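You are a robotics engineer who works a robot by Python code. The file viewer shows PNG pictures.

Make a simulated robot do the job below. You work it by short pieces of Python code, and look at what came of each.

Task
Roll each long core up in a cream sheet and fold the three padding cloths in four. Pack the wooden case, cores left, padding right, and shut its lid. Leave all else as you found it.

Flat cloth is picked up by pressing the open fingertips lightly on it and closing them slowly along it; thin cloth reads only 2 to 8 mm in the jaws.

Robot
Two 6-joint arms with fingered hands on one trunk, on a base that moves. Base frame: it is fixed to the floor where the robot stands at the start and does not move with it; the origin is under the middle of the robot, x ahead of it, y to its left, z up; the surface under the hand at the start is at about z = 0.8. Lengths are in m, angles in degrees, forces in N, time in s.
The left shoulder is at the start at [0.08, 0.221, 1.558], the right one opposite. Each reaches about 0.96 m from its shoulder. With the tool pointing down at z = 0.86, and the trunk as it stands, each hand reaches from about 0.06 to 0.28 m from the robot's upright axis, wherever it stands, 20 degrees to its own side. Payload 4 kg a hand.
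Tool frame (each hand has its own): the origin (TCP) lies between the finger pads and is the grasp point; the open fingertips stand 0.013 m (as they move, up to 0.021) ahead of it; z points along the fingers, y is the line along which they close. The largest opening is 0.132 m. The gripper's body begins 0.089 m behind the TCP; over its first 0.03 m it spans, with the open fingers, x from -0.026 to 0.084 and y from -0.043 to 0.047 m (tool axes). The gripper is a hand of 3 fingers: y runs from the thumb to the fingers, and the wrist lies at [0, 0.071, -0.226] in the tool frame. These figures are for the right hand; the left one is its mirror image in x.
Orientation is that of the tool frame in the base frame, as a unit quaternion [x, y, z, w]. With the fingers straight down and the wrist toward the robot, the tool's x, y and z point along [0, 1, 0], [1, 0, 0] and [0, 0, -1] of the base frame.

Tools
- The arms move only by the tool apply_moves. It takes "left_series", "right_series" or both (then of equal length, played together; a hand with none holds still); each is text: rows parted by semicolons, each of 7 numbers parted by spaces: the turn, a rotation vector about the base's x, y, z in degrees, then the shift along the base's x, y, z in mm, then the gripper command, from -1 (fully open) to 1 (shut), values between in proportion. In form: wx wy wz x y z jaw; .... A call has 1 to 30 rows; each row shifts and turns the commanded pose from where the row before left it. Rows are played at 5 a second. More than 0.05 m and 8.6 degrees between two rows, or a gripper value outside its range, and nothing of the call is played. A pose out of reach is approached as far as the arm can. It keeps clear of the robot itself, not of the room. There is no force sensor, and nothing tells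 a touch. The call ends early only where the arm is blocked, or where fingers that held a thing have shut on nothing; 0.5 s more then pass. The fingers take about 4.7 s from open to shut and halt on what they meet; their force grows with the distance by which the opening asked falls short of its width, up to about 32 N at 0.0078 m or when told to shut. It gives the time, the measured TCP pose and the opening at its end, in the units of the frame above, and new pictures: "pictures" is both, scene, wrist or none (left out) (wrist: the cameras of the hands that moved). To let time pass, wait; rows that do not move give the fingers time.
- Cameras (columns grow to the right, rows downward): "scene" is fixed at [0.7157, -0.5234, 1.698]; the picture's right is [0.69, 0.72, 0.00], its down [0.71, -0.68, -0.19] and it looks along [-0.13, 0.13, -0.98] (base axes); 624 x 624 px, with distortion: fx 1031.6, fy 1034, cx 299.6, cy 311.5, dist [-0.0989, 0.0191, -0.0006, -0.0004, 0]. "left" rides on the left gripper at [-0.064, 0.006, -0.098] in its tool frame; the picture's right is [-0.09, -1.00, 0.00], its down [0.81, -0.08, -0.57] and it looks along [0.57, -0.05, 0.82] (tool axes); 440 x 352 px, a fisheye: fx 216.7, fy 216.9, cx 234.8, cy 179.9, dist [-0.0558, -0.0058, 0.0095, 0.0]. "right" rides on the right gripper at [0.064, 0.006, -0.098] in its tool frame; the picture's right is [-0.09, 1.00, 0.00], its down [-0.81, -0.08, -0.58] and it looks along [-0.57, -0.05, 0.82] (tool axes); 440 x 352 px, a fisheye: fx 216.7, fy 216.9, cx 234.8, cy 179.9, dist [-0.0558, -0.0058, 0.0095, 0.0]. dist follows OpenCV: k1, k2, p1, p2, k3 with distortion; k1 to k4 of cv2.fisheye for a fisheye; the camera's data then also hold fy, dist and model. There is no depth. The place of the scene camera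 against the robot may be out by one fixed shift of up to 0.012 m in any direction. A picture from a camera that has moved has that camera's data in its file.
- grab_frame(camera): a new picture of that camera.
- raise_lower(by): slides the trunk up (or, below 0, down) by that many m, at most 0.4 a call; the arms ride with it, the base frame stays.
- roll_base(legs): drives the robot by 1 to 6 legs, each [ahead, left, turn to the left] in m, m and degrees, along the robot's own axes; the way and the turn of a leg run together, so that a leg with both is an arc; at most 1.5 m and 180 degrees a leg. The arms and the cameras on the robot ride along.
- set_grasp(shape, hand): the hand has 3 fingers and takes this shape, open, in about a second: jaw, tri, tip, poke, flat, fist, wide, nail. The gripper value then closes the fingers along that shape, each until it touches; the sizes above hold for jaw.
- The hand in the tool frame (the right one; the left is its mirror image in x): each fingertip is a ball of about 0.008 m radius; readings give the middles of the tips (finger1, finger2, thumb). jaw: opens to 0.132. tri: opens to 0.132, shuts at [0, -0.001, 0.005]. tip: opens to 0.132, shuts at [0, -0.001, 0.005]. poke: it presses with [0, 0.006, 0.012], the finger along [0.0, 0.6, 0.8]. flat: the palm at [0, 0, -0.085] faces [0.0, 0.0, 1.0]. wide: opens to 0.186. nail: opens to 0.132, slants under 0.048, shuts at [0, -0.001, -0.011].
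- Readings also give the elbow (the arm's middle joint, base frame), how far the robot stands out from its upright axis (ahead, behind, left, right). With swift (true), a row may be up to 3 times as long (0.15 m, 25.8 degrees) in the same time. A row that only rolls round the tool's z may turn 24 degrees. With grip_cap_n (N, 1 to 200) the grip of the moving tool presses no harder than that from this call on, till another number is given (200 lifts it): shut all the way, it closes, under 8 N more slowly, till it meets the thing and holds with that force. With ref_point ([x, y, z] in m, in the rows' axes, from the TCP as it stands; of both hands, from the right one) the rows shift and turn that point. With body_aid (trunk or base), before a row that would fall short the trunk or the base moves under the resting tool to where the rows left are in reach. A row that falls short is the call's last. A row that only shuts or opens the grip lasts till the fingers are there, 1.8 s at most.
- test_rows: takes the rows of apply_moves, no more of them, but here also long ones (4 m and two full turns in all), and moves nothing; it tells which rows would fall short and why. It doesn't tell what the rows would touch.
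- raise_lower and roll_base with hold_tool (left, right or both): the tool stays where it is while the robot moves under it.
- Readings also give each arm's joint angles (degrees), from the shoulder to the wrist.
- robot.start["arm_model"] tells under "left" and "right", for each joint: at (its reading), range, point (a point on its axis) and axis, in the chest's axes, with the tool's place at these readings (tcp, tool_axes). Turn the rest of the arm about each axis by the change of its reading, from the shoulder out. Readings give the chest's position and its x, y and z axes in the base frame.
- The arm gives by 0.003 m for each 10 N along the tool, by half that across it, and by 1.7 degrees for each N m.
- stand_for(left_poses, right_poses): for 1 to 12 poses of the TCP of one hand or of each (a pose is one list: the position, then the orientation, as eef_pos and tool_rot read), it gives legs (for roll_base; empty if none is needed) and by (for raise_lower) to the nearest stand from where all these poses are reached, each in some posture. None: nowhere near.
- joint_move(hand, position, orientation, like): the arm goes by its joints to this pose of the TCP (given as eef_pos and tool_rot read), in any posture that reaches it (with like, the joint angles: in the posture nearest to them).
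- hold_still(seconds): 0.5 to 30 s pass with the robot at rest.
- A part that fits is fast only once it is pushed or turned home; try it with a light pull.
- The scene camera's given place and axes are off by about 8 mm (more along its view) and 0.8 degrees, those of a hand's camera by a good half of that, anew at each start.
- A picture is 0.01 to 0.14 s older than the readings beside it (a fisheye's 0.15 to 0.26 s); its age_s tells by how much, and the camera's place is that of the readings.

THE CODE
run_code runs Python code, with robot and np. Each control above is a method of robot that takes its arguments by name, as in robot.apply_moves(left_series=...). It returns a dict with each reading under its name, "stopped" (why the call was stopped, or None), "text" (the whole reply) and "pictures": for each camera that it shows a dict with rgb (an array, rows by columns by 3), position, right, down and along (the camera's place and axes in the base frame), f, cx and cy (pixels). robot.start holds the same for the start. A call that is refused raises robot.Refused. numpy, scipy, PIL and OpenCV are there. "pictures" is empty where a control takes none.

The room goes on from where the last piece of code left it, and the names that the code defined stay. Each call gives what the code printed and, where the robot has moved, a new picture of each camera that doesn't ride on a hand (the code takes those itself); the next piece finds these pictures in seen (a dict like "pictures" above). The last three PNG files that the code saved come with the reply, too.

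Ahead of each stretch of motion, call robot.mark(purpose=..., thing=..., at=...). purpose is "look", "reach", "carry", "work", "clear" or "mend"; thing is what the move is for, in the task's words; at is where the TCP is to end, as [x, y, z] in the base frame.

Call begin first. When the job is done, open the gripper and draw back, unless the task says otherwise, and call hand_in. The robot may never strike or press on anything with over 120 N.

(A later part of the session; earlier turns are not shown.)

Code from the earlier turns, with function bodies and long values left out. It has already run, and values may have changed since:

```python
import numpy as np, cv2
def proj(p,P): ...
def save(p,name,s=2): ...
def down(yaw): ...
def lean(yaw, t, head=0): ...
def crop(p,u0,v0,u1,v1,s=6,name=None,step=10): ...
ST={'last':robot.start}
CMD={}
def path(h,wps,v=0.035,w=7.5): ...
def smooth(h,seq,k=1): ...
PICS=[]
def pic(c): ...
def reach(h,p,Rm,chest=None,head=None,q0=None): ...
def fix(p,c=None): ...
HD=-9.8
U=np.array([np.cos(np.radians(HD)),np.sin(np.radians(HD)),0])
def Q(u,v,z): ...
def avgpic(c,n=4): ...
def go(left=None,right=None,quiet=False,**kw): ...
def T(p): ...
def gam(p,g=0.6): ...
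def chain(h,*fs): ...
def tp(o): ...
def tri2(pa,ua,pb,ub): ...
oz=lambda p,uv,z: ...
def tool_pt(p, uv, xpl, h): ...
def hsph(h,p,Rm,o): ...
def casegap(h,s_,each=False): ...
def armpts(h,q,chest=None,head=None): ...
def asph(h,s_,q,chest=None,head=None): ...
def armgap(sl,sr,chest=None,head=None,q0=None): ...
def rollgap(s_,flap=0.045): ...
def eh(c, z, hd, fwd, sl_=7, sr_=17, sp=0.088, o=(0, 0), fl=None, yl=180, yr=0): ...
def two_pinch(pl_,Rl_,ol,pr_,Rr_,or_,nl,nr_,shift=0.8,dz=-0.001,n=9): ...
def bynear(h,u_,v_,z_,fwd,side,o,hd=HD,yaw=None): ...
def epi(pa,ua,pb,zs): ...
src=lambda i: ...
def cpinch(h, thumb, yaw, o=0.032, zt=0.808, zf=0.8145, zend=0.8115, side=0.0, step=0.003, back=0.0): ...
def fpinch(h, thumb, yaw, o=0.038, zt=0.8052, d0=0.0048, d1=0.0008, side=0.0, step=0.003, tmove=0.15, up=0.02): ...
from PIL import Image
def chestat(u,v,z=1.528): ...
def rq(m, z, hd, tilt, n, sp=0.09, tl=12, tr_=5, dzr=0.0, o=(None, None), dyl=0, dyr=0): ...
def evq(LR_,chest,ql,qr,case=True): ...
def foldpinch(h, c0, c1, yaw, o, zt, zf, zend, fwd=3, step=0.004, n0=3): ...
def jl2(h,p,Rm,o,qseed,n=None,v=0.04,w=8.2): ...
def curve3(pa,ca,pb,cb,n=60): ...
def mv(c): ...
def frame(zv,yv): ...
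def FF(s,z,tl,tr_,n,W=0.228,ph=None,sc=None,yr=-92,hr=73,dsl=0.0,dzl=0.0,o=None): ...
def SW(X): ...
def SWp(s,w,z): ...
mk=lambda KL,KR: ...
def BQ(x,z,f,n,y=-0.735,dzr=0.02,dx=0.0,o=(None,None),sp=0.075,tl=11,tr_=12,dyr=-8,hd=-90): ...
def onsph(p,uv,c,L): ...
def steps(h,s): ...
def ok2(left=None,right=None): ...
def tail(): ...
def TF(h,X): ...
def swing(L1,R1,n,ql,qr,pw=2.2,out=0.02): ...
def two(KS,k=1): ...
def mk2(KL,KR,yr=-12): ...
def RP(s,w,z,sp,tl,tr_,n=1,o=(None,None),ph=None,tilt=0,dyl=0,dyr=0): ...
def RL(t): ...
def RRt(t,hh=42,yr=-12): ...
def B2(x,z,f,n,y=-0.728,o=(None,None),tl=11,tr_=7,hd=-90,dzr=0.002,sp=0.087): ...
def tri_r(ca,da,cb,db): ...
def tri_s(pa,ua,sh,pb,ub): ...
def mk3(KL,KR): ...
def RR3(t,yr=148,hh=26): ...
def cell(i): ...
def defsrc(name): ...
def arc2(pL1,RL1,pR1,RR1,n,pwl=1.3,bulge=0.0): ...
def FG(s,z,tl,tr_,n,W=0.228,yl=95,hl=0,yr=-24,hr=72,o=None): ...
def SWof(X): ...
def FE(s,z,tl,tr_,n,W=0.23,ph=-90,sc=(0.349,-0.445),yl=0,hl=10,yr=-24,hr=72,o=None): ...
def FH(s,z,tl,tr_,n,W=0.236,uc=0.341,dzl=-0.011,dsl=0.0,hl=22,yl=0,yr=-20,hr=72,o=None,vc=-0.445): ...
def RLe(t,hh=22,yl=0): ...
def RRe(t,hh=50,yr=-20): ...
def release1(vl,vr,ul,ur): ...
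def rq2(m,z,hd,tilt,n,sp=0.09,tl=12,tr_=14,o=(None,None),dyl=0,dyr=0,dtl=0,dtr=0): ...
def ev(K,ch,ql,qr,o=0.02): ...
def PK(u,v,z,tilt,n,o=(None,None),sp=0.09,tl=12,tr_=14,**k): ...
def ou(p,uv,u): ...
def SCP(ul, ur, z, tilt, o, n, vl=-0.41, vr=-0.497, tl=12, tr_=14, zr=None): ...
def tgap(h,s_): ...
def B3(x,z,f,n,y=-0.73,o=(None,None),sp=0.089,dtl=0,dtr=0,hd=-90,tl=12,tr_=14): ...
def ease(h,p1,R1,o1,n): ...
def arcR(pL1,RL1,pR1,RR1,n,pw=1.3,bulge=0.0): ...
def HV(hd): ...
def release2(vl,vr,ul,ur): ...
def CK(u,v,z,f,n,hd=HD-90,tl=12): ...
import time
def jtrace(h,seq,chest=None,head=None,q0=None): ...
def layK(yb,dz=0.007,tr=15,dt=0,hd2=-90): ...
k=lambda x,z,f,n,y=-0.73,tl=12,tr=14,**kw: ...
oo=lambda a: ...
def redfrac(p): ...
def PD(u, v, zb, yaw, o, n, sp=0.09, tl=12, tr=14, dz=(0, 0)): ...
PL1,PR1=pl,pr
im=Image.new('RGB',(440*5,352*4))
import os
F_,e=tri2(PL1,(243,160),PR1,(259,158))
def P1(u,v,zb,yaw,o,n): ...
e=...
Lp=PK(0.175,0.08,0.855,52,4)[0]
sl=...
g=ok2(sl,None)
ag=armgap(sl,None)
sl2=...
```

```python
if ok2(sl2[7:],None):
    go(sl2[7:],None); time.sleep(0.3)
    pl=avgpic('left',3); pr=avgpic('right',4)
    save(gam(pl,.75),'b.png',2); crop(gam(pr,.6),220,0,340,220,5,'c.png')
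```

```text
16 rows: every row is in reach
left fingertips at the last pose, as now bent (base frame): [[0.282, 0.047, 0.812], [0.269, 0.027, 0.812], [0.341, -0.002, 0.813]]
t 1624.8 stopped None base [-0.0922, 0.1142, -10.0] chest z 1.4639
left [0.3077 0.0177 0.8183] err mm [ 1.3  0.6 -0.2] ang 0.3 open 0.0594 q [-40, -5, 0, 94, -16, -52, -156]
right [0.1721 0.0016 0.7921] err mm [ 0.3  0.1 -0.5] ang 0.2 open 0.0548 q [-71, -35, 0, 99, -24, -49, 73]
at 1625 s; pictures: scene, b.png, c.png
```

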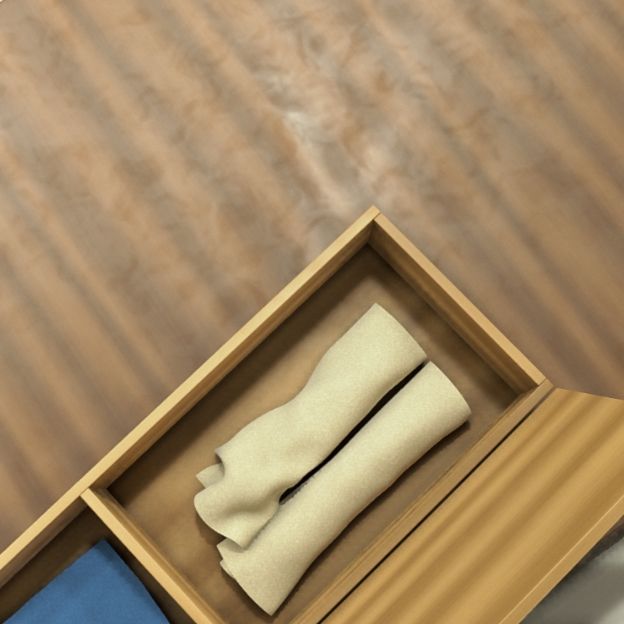

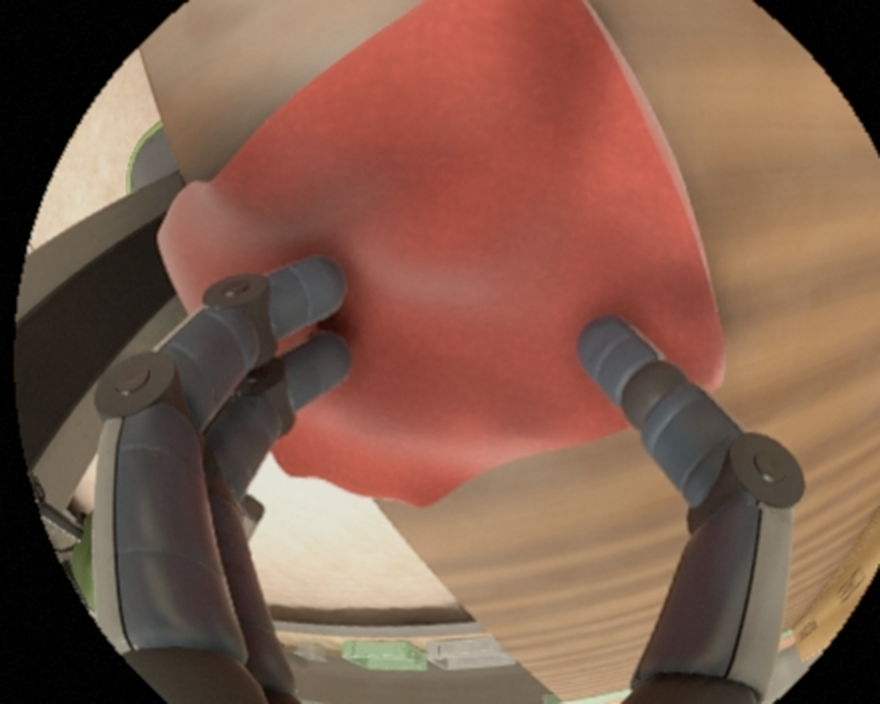

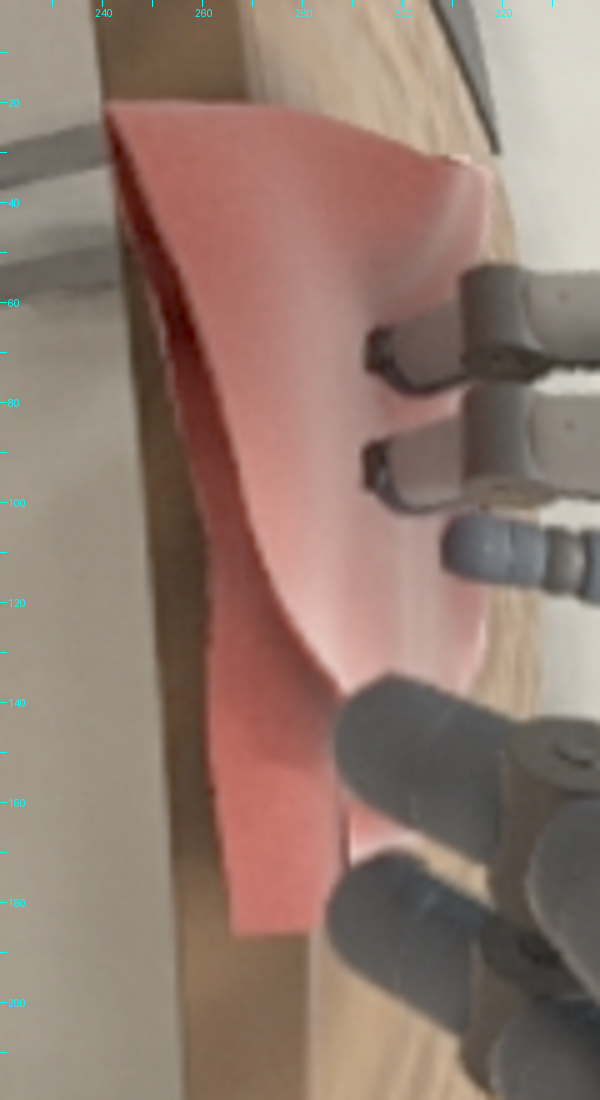

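```python
PL2,PR2=pl,pr
print([T(ou(pr,(240,20),u)).round(3) for u in (0.21,0.22,0.23)],[T(ou(pr,(266,186),u)).round(3) for u in (0.21,0.22,0.23)])
L1=PK(0.235,0.075,0.862,26,4)[0]; L2=PK(0.178,0.076,0.852,54,4)[0]; L3=PK(0.168,0.076,0.80,64,4)[0]
sl=smooth('left',path('left',[P1(0.297,0.07,0.826,-201,0.06,2),(L1[0],L1[1],0.057,5),(L2[0],L2[1],0.055,4),(L3[0],L3[1],0.055,4)]),1)
g=ok2(sl,None); ag=armgap(sl,None); print(ag,[round(tgap('left',a),3) for a in sl])
robot.mark(purpose='reach',thing='overhanging end of the red padding cloth',at=Q(0.225,0.11,0.806).tolist())
if g and ag.min()>0.012:
    go(sl,None); time.sleep(0.3)
    pl=avgpic('left',4); pr=avgpic('right',4)
    crop(gam(pl,.6),170,40,330,260,5,'a.png'); crop(gam(pr,.6),190,0,350,220,5,'c.png')
```

```text
[array([0.21 , 0.13 , 0.785]), array([0.22 , 0.134, 0.78 ]), array([0.23 , 0.138, 0.776])] [array([0.21 , 0.008, 0.793]), array([0.22 , 0.003, 0.79 ]), array([ 0.23 , -0.002,  0.786])]
15 rows: every row is in reach
left fingertips at the last pose, as now bent (base frame): [[0.179, 0.104, 0.761], [0.172, 0.081, 0.763], [0.207, 0.087, 0.832]]
[0.055 0.056 0.052 0.048 0.048 0.049 0.05  0.05  0.049 0.038 0.029 0.024
 0.022 0.02  0.021] [0.015, 0.023, 0.025, 0.026, 0.03, 0.037, 0.045, 0.051, 0.057, 0.065, 0.07, 0.071, 0.063, 0.058, 0.054]
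t 1628.5 stopped None base [-0.0922, 0.1142, -10.0] chest z 1.4639
left [0.1869 0.092  0.7989] err mm [ 0.8  1.4 -1.1] ang 0.3 open 0.0559 q [-101, -17, 0, 64, -99, -101, -42]
right [0.1718 0.0017 0.7922] err mm [ 0.   0.2 -0.4] ang 0.2 open 0.0548 q [-71, -35, 0, 99, -24, -49, 73]
at 1629 s; pictures: scene, a.png, c.png
```

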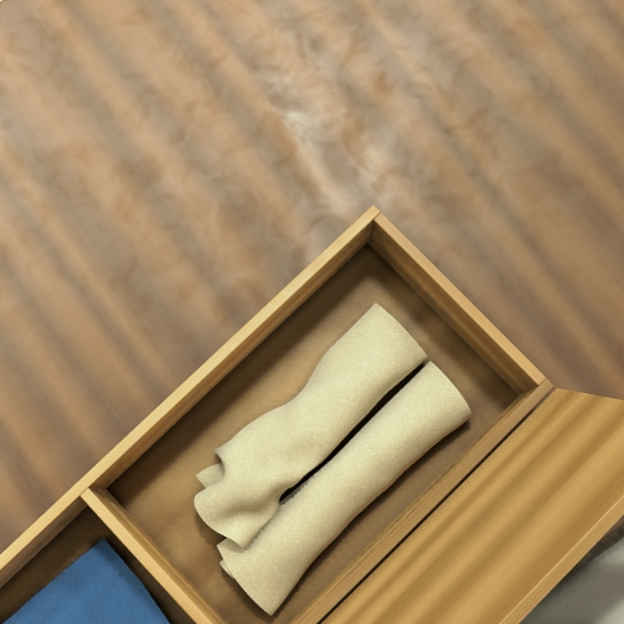

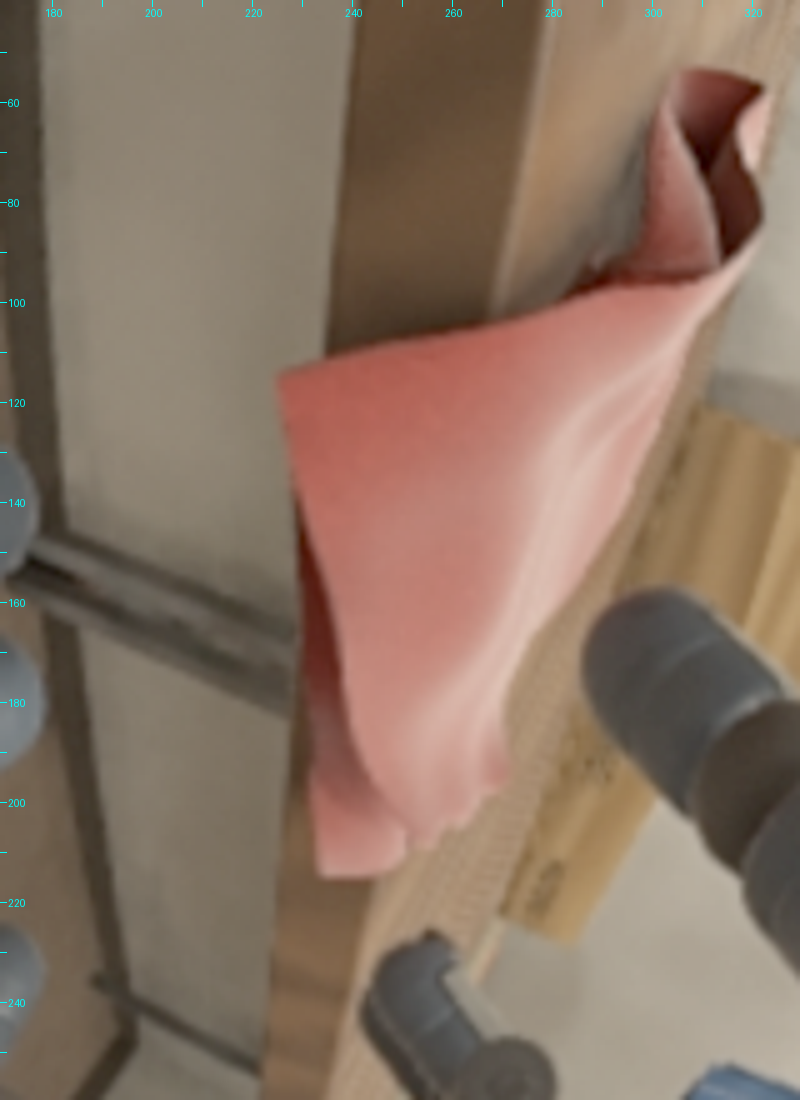

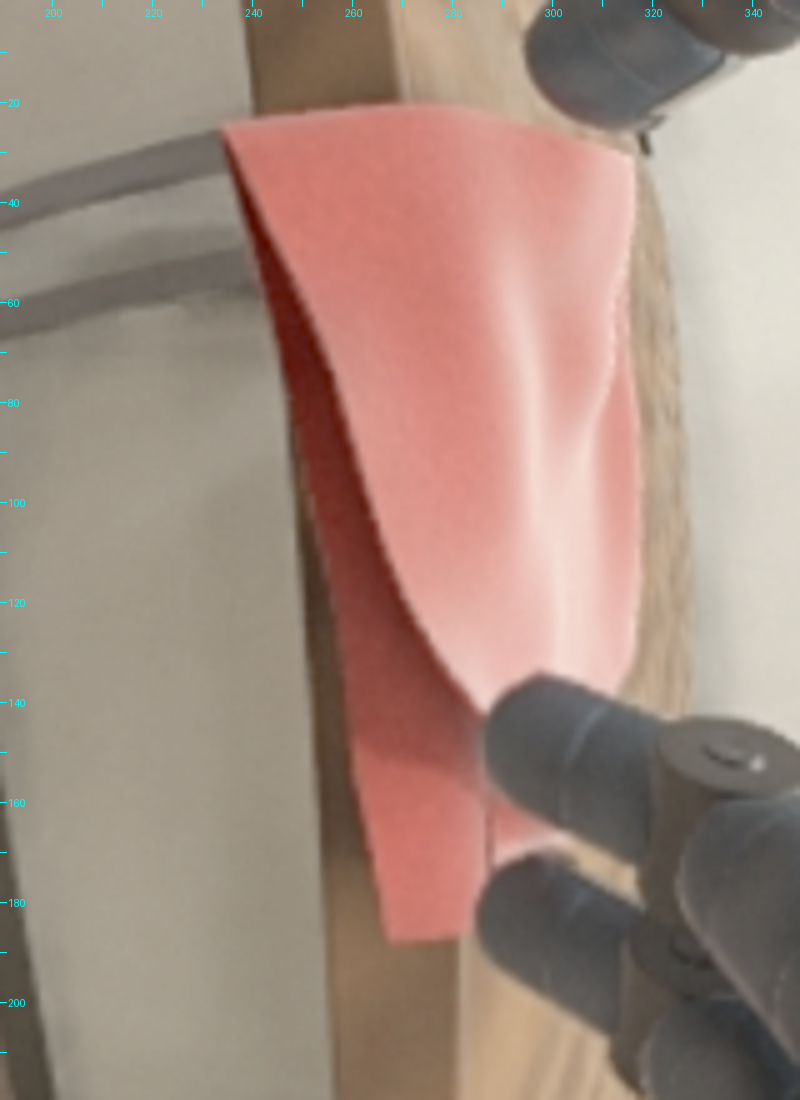

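```python
print([ (T(a).round(3),round(e,4)) for a,e in (tri2(pl,(225,115),pr,(234,25)),tri2(pl,(233,215),pr,(267,188)),tri2(pl,(250,205),pr,(287,143)),tri2(pl,(252,210),pr,(288,172)))])
tiles=[crop(gam(PICS[238],.6),210,70,290,150,7),crop(gam(PICS[256],.6),250,15,330,95,7),crop(gam(PICS[276],.6),335,10,415,90,7),crop(gam(PICS[255],.6),290,115,370,195,7),crop(gam(PL2,.6),120,190,240,270,7).resize((840,560)),crop(gam(PR1,.6),215,105,295,185,7)]
im=Image.new('RGB',(1960,1120)); xs=[(0,0),(560,0),(1120,0),(0,560),(560,560),(1400,560)]
for t,x in zip(tiles,xs): im.paste(t,x)
im.save('old3.png')
```

```text
[(array([0.21 , 0.128, 0.775]), np.float64(0.0084)), (array([ 0.225, -0.002,  0.785]), np.float64(0.0073)), (array([0.218, 0.038, 0.803]), np.float64(0.0085)), (array([0.233, 0.011, 0.802]), np.float64(0.0053))]
at 1629 s; pictures: old3.png
```

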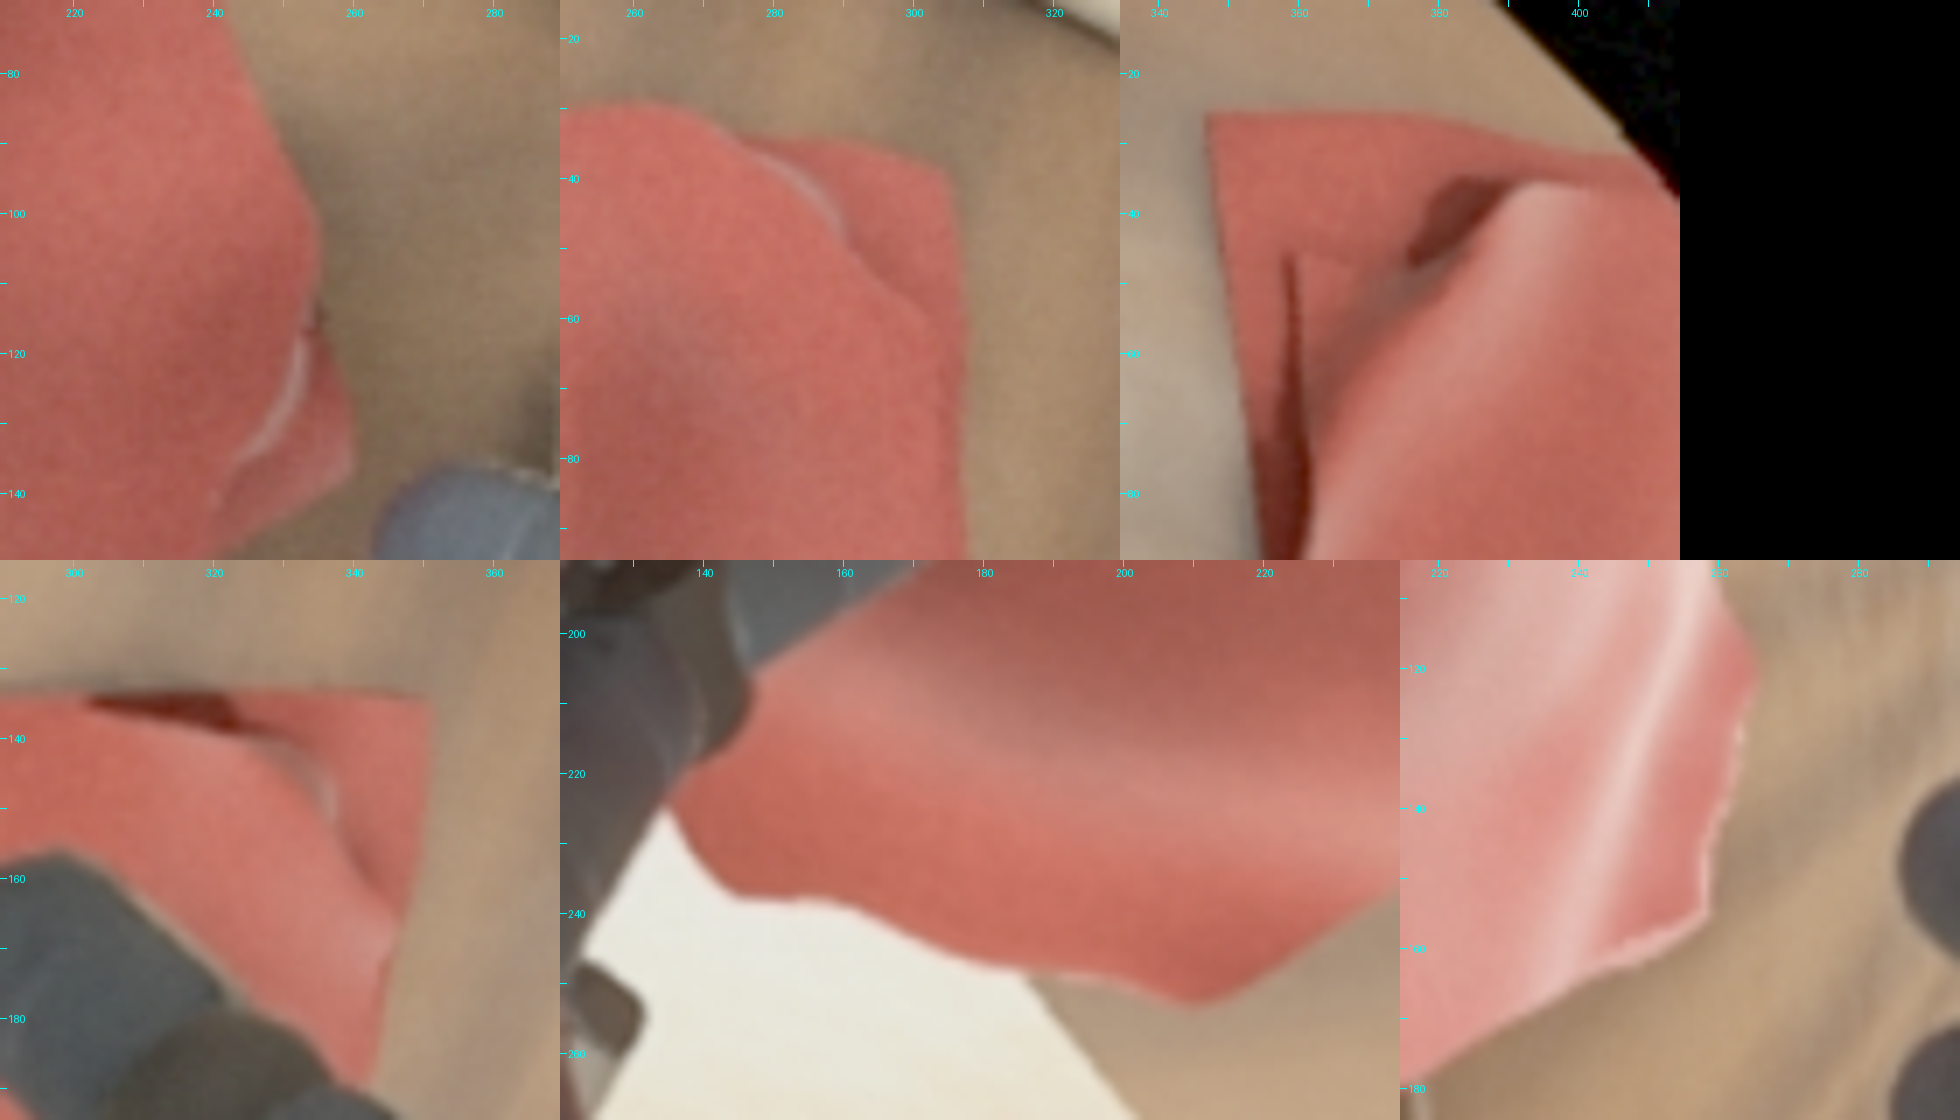

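```python
for p,uv in [(pr,(269,20)),(pl,(268,104)),(pr,(283,186)),(pl,(244,214))]: print(uv,T(ou(p,uv,0.243)).round(3))
kk=dict(vl=0.110,vr=0.022)
KS=[SCP(0.195,0.205,0.752,72,0.055,4,zr=0.758,**kk),SCP(0.215,0.245,0.751,76,0.055,4,zr=0.760,**kk),SCP(0.225,0.246,0.751,76,0.055,4,zr=0.7455,**kk),SCP(0.232,0.230,0.752,76,0.055,5,zr=0.745,**kk)]
sl=path('left',[k_[0] for k_ in KS]); sr=path('right',[k_[1] for k_ in KS]); ag=armgap(sl,sr); print(ag.min(),[round(tgap('left',s),3) for s in sl],[round(tgap('right',s),3) for s in sr])
for K in KS: print(np.round([T(K[1][0]+K[1][1]@t) for t in tp(0.055)],4).tolist())
print(ok2(sl,sr))
```

```text
(269, 20) [0.243 0.139 0.796]
(268, 104) [0.243 0.128 0.789]
(283, 186) [ 0.243 -0.006  0.797]
(244, 214) [ 0.243 -0.02   0.788]
0.02 [0.047, 0.039, 0.032, 0.024, 0.021, 0.019, 0.016, 0.014, 0.013, 0.012, 0.012, 0.012, 0.012, 0.012, 0.012, 0.012, 0.013] [0.039, 0.031, 0.024, 0.018, 0.017, 0.016, 0.01, 0.008, 0.012, 0.012, 0.008, 0.004, 0.004, 0.004, 0.004, 0.004, 0.004]
[[0.2251, 0.0339, 0.8261], [0.2306, 0.0106, 0.8243], [0.2048, 0.022, 0.7575]]
[[0.2603, 0.0339, 0.8294], [0.2659, 0.0106, 0.828], [0.2449, 0.022, 0.7595]]
[[0.2613, 0.0339, 0.8149], [0.2669, 0.0106, 0.8135], [0.2459, 0.022, 0.745]]
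[[0.2453, 0.0339, 0.8144], [0.2509, 0.0106, 0.813], [0.2299, 0.022, 0.7445]]
17 rows: every row is in reach
left fingertips at the last pose, as now bent (base frame): [[0.254, 0.081, 0.749], [0.245, 0.059, 0.75], [0.265, 0.067, 0.821]]
right fingertips at the last pose, as now bent (base frame): [[0.248, -0.008, 0.813], [0.25, -0.032, 0.813], [0.23, -0.017, 0.743]]
True
at 1629 s; pictures: scene
```

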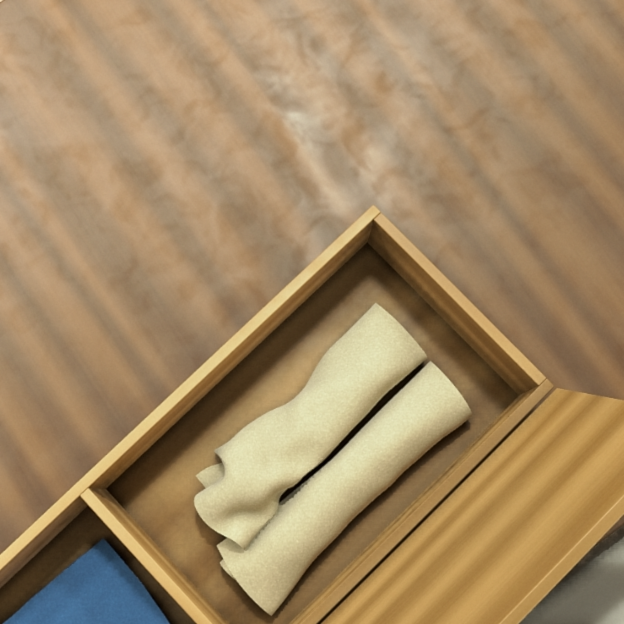

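```python
rec=[p for p in PICS[-26:] if p['cam']!='scene']
tl_=[]
for p in rec:
    c=T(np.asarray(p['position'])); print(p['id'],p['cam'],c.round(3),end=' | ')
def edgeu(p,vs,z=0.801,u0=0.215,u1=0.265):
    out=[]
    g=p['rgb'].astype(np.float32)
    for v in vs:
        us=np.arange(u0,u1,0.0005); uv=proj(fix(p),np.array([Q(u,v,z) for u in us])).astype(np.float32)
        if (uv<0).any(): out.append(None); continue
        a=cv2.remap(g,uv[None,:,0],uv[None,:,1],cv2.INTER_LINEAR)[0].sum(1); d=np.abs(np.convolve(a,[1,1,1,0,-1,-1,-1],'valid')); i=d.argmax(); out.append((round(float(us[i+3]),4),int(d[i])))
    return out
print()
for p in rec:
    c=T(np.asarray(p['position']))
    if c[2]>0.9 and c[0]>0.25: print(p['id'],p['cam'],edgeu(p,[-0.1,-0.05,0.0,0.05,0.1,0.15,0.2]))
```

```text
775 right [ 0.772 -0.622  1.1  ] | 777 left [ 0.727 -0.482  0.929] | 778 right [ 0.758 -0.616  0.958] | 780 left [ 0.676 -0.477  1.012] | 781 right [ 0.694 -0.626  1.046] | 782 left [0.292 0.202 0.961] | 783 right [0.346 0.08  0.991] | 784 left [0.325 0.221 0.902] | 785 right [0.375 0.096 0.93 ] | 786 left [0.309 0.216 0.902] | 787 right [0.356 0.09  0.93 ] | 788 left [0.284 0.203 0.903] | 789 right [0.28 0.07 0.93] | 790 left [0.092 0.203 0.887] | 791 right [0.072 0.069 0.911] | 792 left [0.092 0.203 0.823] | 793 right [0.072 0.07  0.846] | 794 left [0.223 0.109 0.917] | 795 left [0.26  0.126 0.916] | 796 right [0.073 0.07  0.846] | 797 left [0.317 0.131 0.916] | 798 right [0.073 0.07  0.846] | 799 left [0.091 0.205 0.829] | 800 right [0.072 0.07  0.846] | 
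775 right [None, None, None, None, None, None, None]
777 left [None, None, None, None, None, None, None]
778 right [None, None, None, None, None, None, None]
780 left [None, None, None, None, None, None, None]
781 right [None, None, None, None, None, None, None]
782 left [(0.257, 13), (0.2175, 68), (0.2435, 49), (0.2335, 535), (0.2325, 751), (0.232, 384), None]
783 right [(0.2405, 834), (0.24, 449), (0.239, 644), (0.2165, 122), (0.2175, 200), (0.2485, 77), None]
784 left [(0.2165, 20), (0.2405, 32), (0.241, 22), (0.233, 437), (0.2325, 467), (0.2315, 539), None]
785 right [(0.2405, 468), (0.2405, 456), (0.24, 597), (0.239, 610), (0.2385, 796), (0.2475, 240), None]
786 left [(0.259, 177), (0.2615, 269), (0.261, 41), (0.225, 754), (0.2325, 511), (0.232, 592), None]
787 right [(0.241, 540), (0.24, 558), (0.24, 573), (0.239, 433), (0.2385, 973), (0.2335, 256), None]
788 left [(0.2165, 111), (0.2365, 300), (0.254, 207), (0.2255, 311), (0.261, 254), (0.233, 757), (0.2175, 250)]
789 right [(0.2385, 644), (0.238, 494), (0.227, 144), (0.246, 46), (0.2345, 75), None, None]
795 left [(0.223, 366), (0.2215, 134), (0.233, 830), (0.2535, 136), (0.2305, 383), None, None]
797 left [(0.236, 291), (0.2355, 375), (0.227, 428), (0.2275, 178), (0.218, 365), (0.2165, 37), None]
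at 1629 s; pictures: none, as the robot has not moved
```

```python
kk=dict(vl=0.110,vr=0.024)
KS=[SCP(0.17,0.19,0.762,60,0.055,3,zr=0.772,**kk),SCP(0.172,0.227,0.76,58,0.055,4,zr=0.772,**kk),SCP(0.172,0.228,0.758,58,0.055,4,zr=0.7545,**kk),SCP(0.172,0.204,0.757,58,0.055,7,zr=0.754,**kk)]
sl=path('left',[k_[0] for k_ in KS]); sr=path('right',[k_[1] for k_ in KS]); ag=armgap(sl,sr); print(ag.min(),[round(tgap('right',s),3) for s in sr])
for K in KS: print(np.round([T(K[1][0]+K[1][1]@t) for t in tp(0.055)],4).tolist())
robot.mark(purpose='work',thing='open corner of the red padding cloth',at=KS[-1][1][0].tolist())
if ok2(sl,sr) and ag.min()>0.011:
    go(sl,sr); time.sleep(0.3)
    pl=avgpic('left',4); pr=avgpic('right',4)
    crop(gam(pl,.6),170,40,330,260,5,'a.png'); crop(gam(pr,.6),170,0,350,240,5,'c.png')
```

```text
0.019 [0.038, 0.03, 0.026, 0.023, 0.022, 0.017, 0.008, 0.01, 0.012, 0.008, 0.004, 0.004, 0.004, 0.003, 0.003, 0.003, 0.003, 0.003]
[[0.2238, 0.0359, 0.8345], [0.2289, 0.0126, 0.8316], [0.1898, 0.024, 0.7716]]
[[0.263, 0.0359, 0.8332], [0.2679, 0.0126, 0.8302], [0.2267, 0.024, 0.7716]]
[[0.264, 0.0359, 0.8157], [0.2689, 0.0126, 0.8127], [0.2277, 0.024, 0.7541]]
[[0.24, 0.0359, 0.8152], [0.2449, 0.0126, 0.8122], [0.2037, 0.024, 0.7536]]
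18 rows: every row is in reach
left fingertips at the last pose, as now bent (base frame): [[0.194, 0.091, 0.754], [0.186, 0.069, 0.756], [0.226, 0.074, 0.818]]
right fingertips at the last pose, as now bent (base frame): [[0.243, -0.004, 0.814], [0.244, -0.028, 0.812], [0.205, -0.01, 0.752]]
t 1632.7 stopped None base [-0.0922, 0.1142, -10.0] chest z 1.4639
left [0.2035 0.0787 0.7891] err mm [ 0.7  1.1 -0.6] ang 0.4 open 0.0559 q [-92, -18, 0, 67, -101, -91, -43]
right [ 0.2202 -0.0141  0.7859] err mm [-0.   0.6 -0.3] ang 0.4 open 0.055 q [-42, -32, 0, 100, -4, -48, 34]
at 1633 s; pictures: scene, a.png, c.png
```

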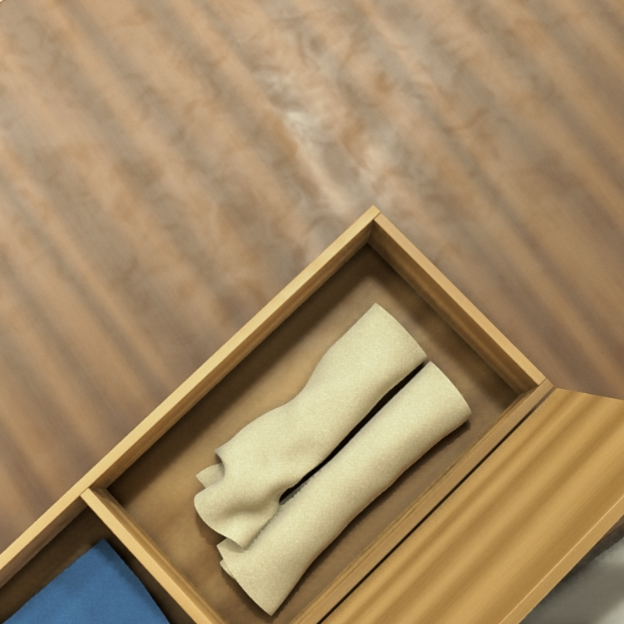

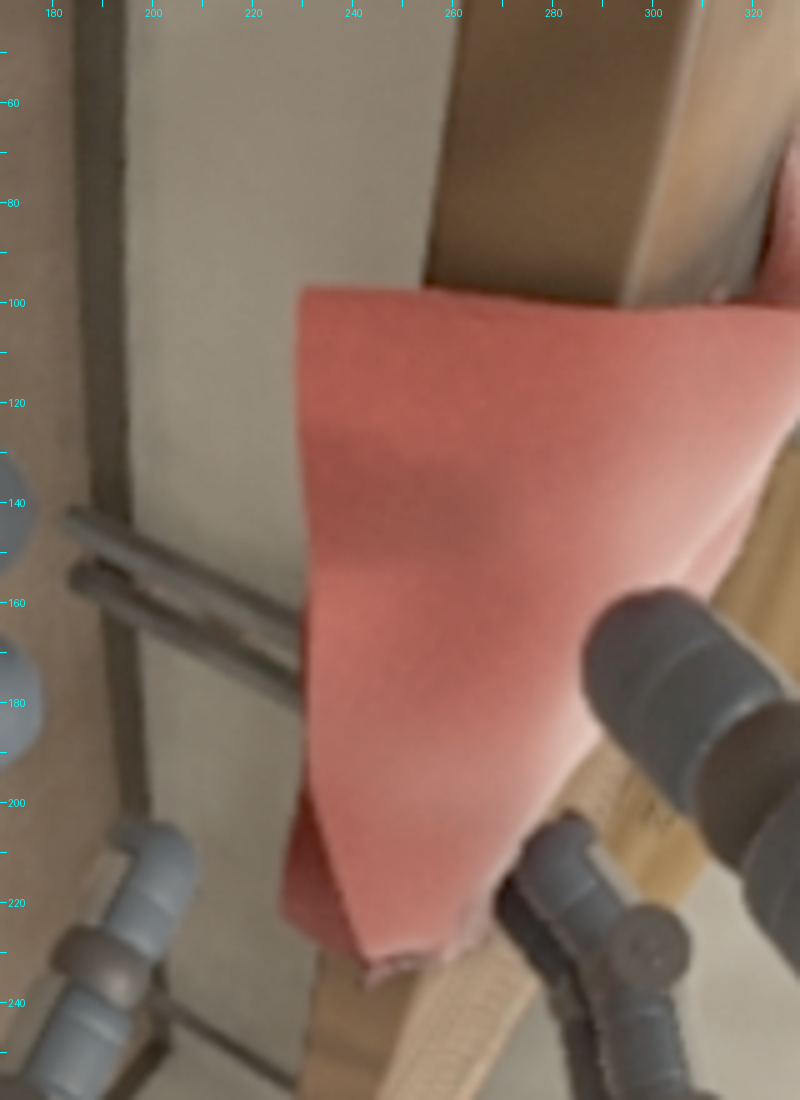

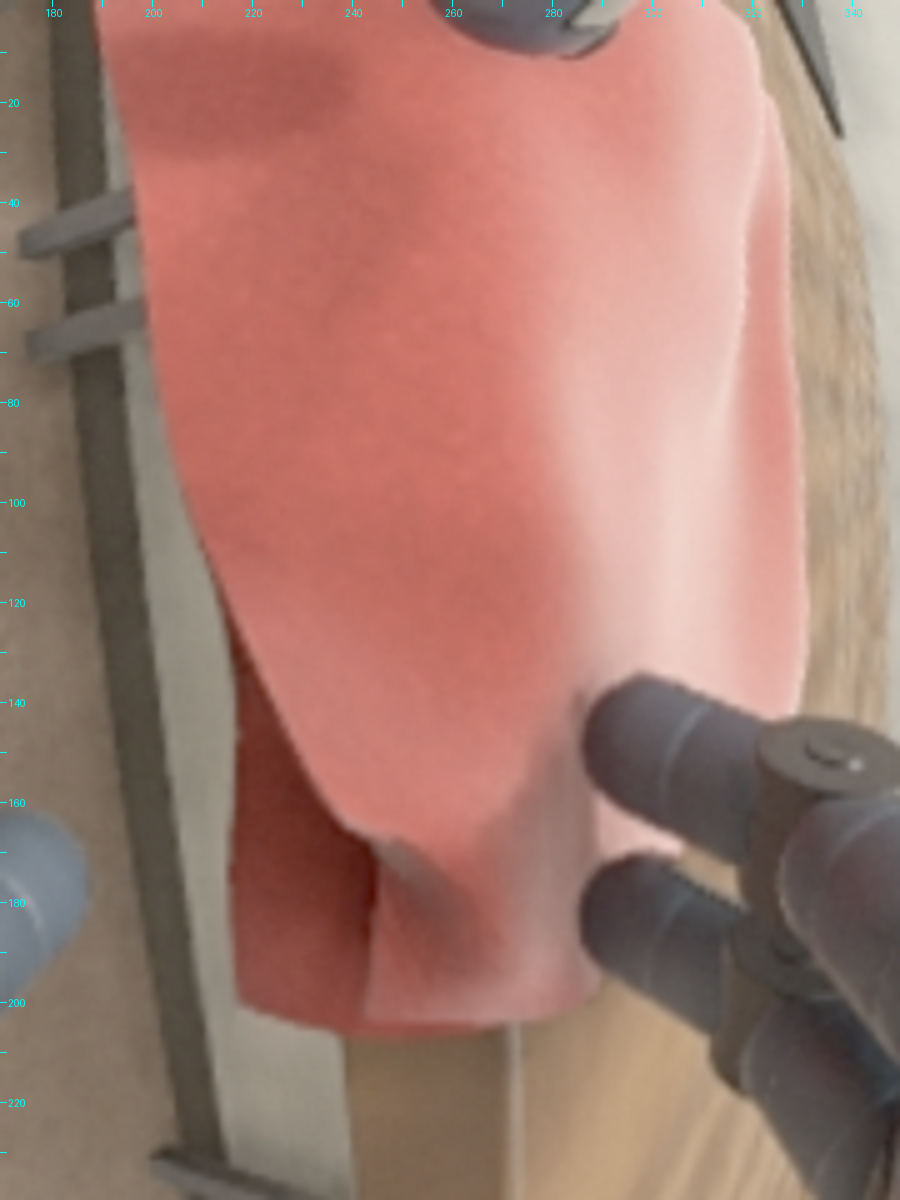

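```python
print([ (T(a).round(3),round(e,4)) for a,e in (tri2(pl,(226,222),pr,(217,199)),tri2(pl,(243,236),pr,(242,203)))])
for p,uv in [(pl,(230,97)),(pl,(293,101)),(pl,(231,160)),(pr,(200,60)),(pr,(272,204)),(pr,(217,199)),(pr,(242,203))]: print(p['cam'],uv,[T(ou(p,uv,u)).round(3).tolist() for u in (0.205,0.215,0.225,0.236)])
```

```text
[(array([0.219, 0.007, 0.771]), np.float64(0.0007)), (array([0.212, 0.012, 0.794]), np.float64(0.0004))]
left (230, 97) [[0.205, 0.142, 0.772], [0.215, 0.137, 0.766], [0.225, 0.131, 0.76], [0.236, 0.125, 0.753]]
left (293, 101) [[0.205, 0.152, 0.804], [0.215, 0.148, 0.802], [0.225, 0.143, 0.799], [0.236, 0.139, 0.797]]
left (231, 160) [[0.205, 0.101, 0.777], [0.215, 0.091, 0.771], [0.225, 0.081, 0.765], [0.236, 0.07, 0.759]]
right (200, 60) [[0.205, 0.083, 0.782], [0.215, 0.086, 0.774], [0.225, 0.089, 0.765], [0.236, 0.092, 0.755]]
right (272, 204) [[0.205, 0.019, 0.813], [0.215, 0.013, 0.808], [0.225, 0.007, 0.804], [0.236, 0.001, 0.799]]
right (217, 199) [[0.205, 0.015, 0.783], [0.215, 0.009, 0.775], [0.225, 0.003, 0.766], [0.236, -0.004, 0.756]]
right (242, 203) [[0.205, 0.016, 0.798], [0.215, 0.01, 0.791], [0.225, 0.004, 0.785], [0.236, -0.003, 0.777]]
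at 1633 s; pictures: none, as the robot has not moved
```

```python
kk=dict(vl=0.117,vr=0.028)
KS=[SCP(0.178,0.202,0.755,62,0.056,2,zr=0.760,vl=0.112,vr=0.024),SCP(0.198,0.203,0.751,76,0.057,3,zr=0.755,**kk),SCP(0.231,0.232,0.752,78,0.057,4,zr=0.755,**kk),SCP(0.231,0.232,0.763,78,0.054,2,**kk),SCP(0.223,0.224,0.771,78,0.05,2,**kk),SCP(0.214,0.217,0.782,76,0.046,2,**kk),SCP(0.210,0.217,0.794,74,0.04,2,**kk),SCP(0.211,0.222,0.795,72,0.036,2,**kk)]
sl=path('left',[k_[0] for k_ in KS]); sr=path('right',[k_[1] for k_ in KS]); ag=armgap(sl,sr)
tg=lambda h,s: tgap(h,(s[0]+0.007*U,s[1],s[2]))
print(ag.min(),[round(tg('left',s),3) for s in sl],[round(tg('right',s),3) for s in sr])
robot.mark(purpose='reach',thing='overhanging end of the red padding cloth',at=KS[-1][1][0].tolist())
if ok2(sl,sr) and ag.min()>0.011 and min(min(tg('left',s) for s in sl),min(tg('right',s) for s in sr))>0.001:
    go(sl,sr); time.sleep(0.5)
    pl=avgpic('left',4); pr=avgpic('right',4)
    Image.fromarray(np.hstack([gam(pl)['rgb'],gam(pr)['rgb']])).resize((1760,704),Image.LANCZOS).save('b.png')
```

```text
0.021 [0.022, 0.022, 0.022, 0.022, 0.022, 0.017, 0.015, 0.015, 0.015, 0.01, 0.005, 0.003, 0.003, 0.007, 0.012, 0.014, 0.016, 0.015, 0.015] [0.008, 0.013, 0.014, 0.016, 0.019, 0.017, 0.016, 0.015, 0.013, 0.009, 0.005, 0.003, 0.004, 0.007, 0.01, 0.01, 0.01, 0.008, 0.005]
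19 rows: every row is in reach
left fingertips at the last pose, as now bent (base frame): [[0.231, 0.092, 0.784], [0.223, 0.069, 0.785], [0.247, 0.077, 0.854]]
right fingertips at the last pose, as now bent (base frame): [[0.242, -0.001, 0.853], [0.245, -0.025, 0.851], [0.22, -0.009, 0.783]]
t 1637.2 stopped None base [-0.0922, 0.1142, -10.0] chest z 1.4639
left [0.2324 0.0812 0.8206] err mm [ 1.1  1.4 -0.6] ang 0.2 open 0.0343 q [-84, -15, 0, 60, -116, -96, -39]
right [ 0.2268 -0.0118  0.8201] err mm [-0.8  0.1 -0.8] ang 0.2 open 0.036 q [-54, -34, 0, 99, -27, -41, 58]
at 1637 s; pictures: scene, b.png
```

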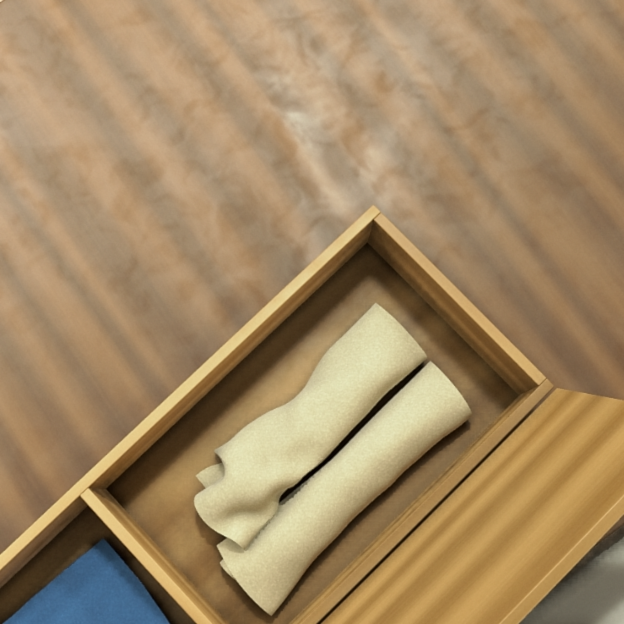

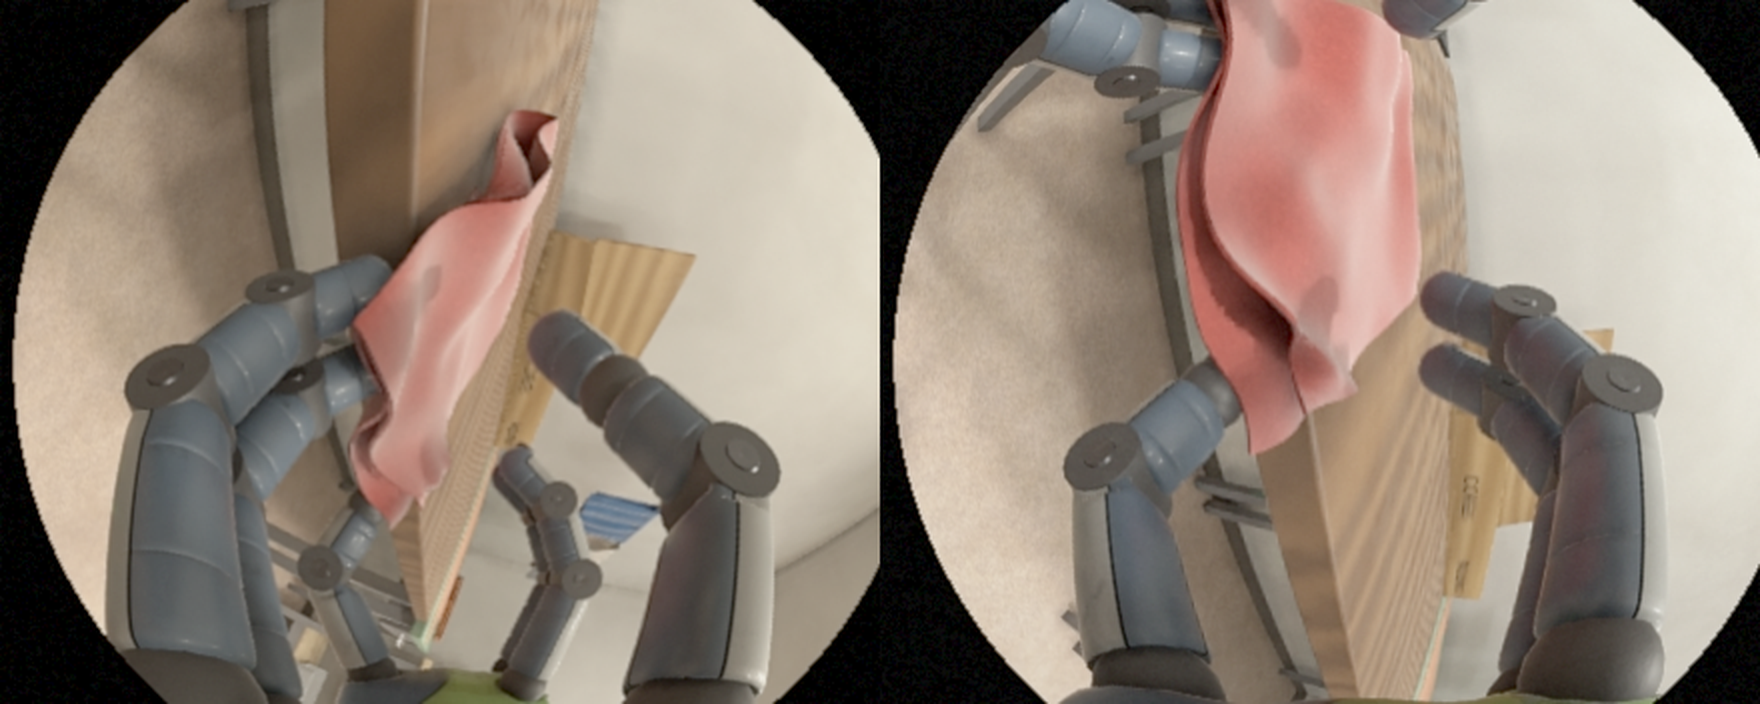

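```python
print([ (T(a).round(3),round(e,4)) for a,e in (tri2(pl,(196,263),pr,(186,227)),tri2(pl,(207,248),pr,(213,206)))])
KS=[SCP(0.211,0.222,0.798,72,0.004,7,**kk),SCP(0.211,0.222,0.800,72,0.0,2,**kk),SCP(0.211,0.222,0.800,72,0.0,2,**kk)]
sl=path('left',[k_[0] for k_ in KS]); sr=path('right',[k_[1] for k_ in KS])
r=go(sl,sr); print(ST['last']['left_fingertips'],ST['last']['right_fingertips'])
pl=avgpic('left',3); pr=avgpic('right',3)
Image.fromarray(np.hstack([gam(pl)['rgb'],gam(pr)['rgb']])).resize((1760,704),Image.LANCZOS).save('b.png')
print(T(CMD['left'][0]),T(CMD['right'][0]),np.linalg.norm(CMD['left'][0]-CMD['right'][0]))
```

```text
[(array([0.201, 0.007, 0.799]), np.float64(0.0007)), (array([0.219, 0.01 , 0.805]), np.float64(0.0045))]
t 1639.8 stopped None base [-0.0922, 0.1142, -10.0] chest z 1.4639
left [0.2273 0.0816 0.808 ] err mm [ 1.4  0.8 -1.1] ang 0.2 open 0.006 q [-86, -13, 0, 54, -115, -98, -37]
right [ 0.222  -0.0108  0.808 ] err mm [-0.2  0.1 -0.8] ang 0.3 open 0.0076 q [-56, -33, 0, 96, -30, -40, 62]
[[-0.0126, 0.0066, 0.0031], [0.0119, 0.0076, 0.0038], [-0.0001, -0.0063, 0.0009]] [[0.0117, 0.0096, 0.0041], [-0.0122, 0.0078, 0.0028], [-0.0001, -0.0068, 0.0024]]
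[0.20882077 0.11803956 0.80911977] [0.22078091 0.02703231 0.8088078 ] 0.09179031103364824
at 1640 s; pictures: scene, b.png
```

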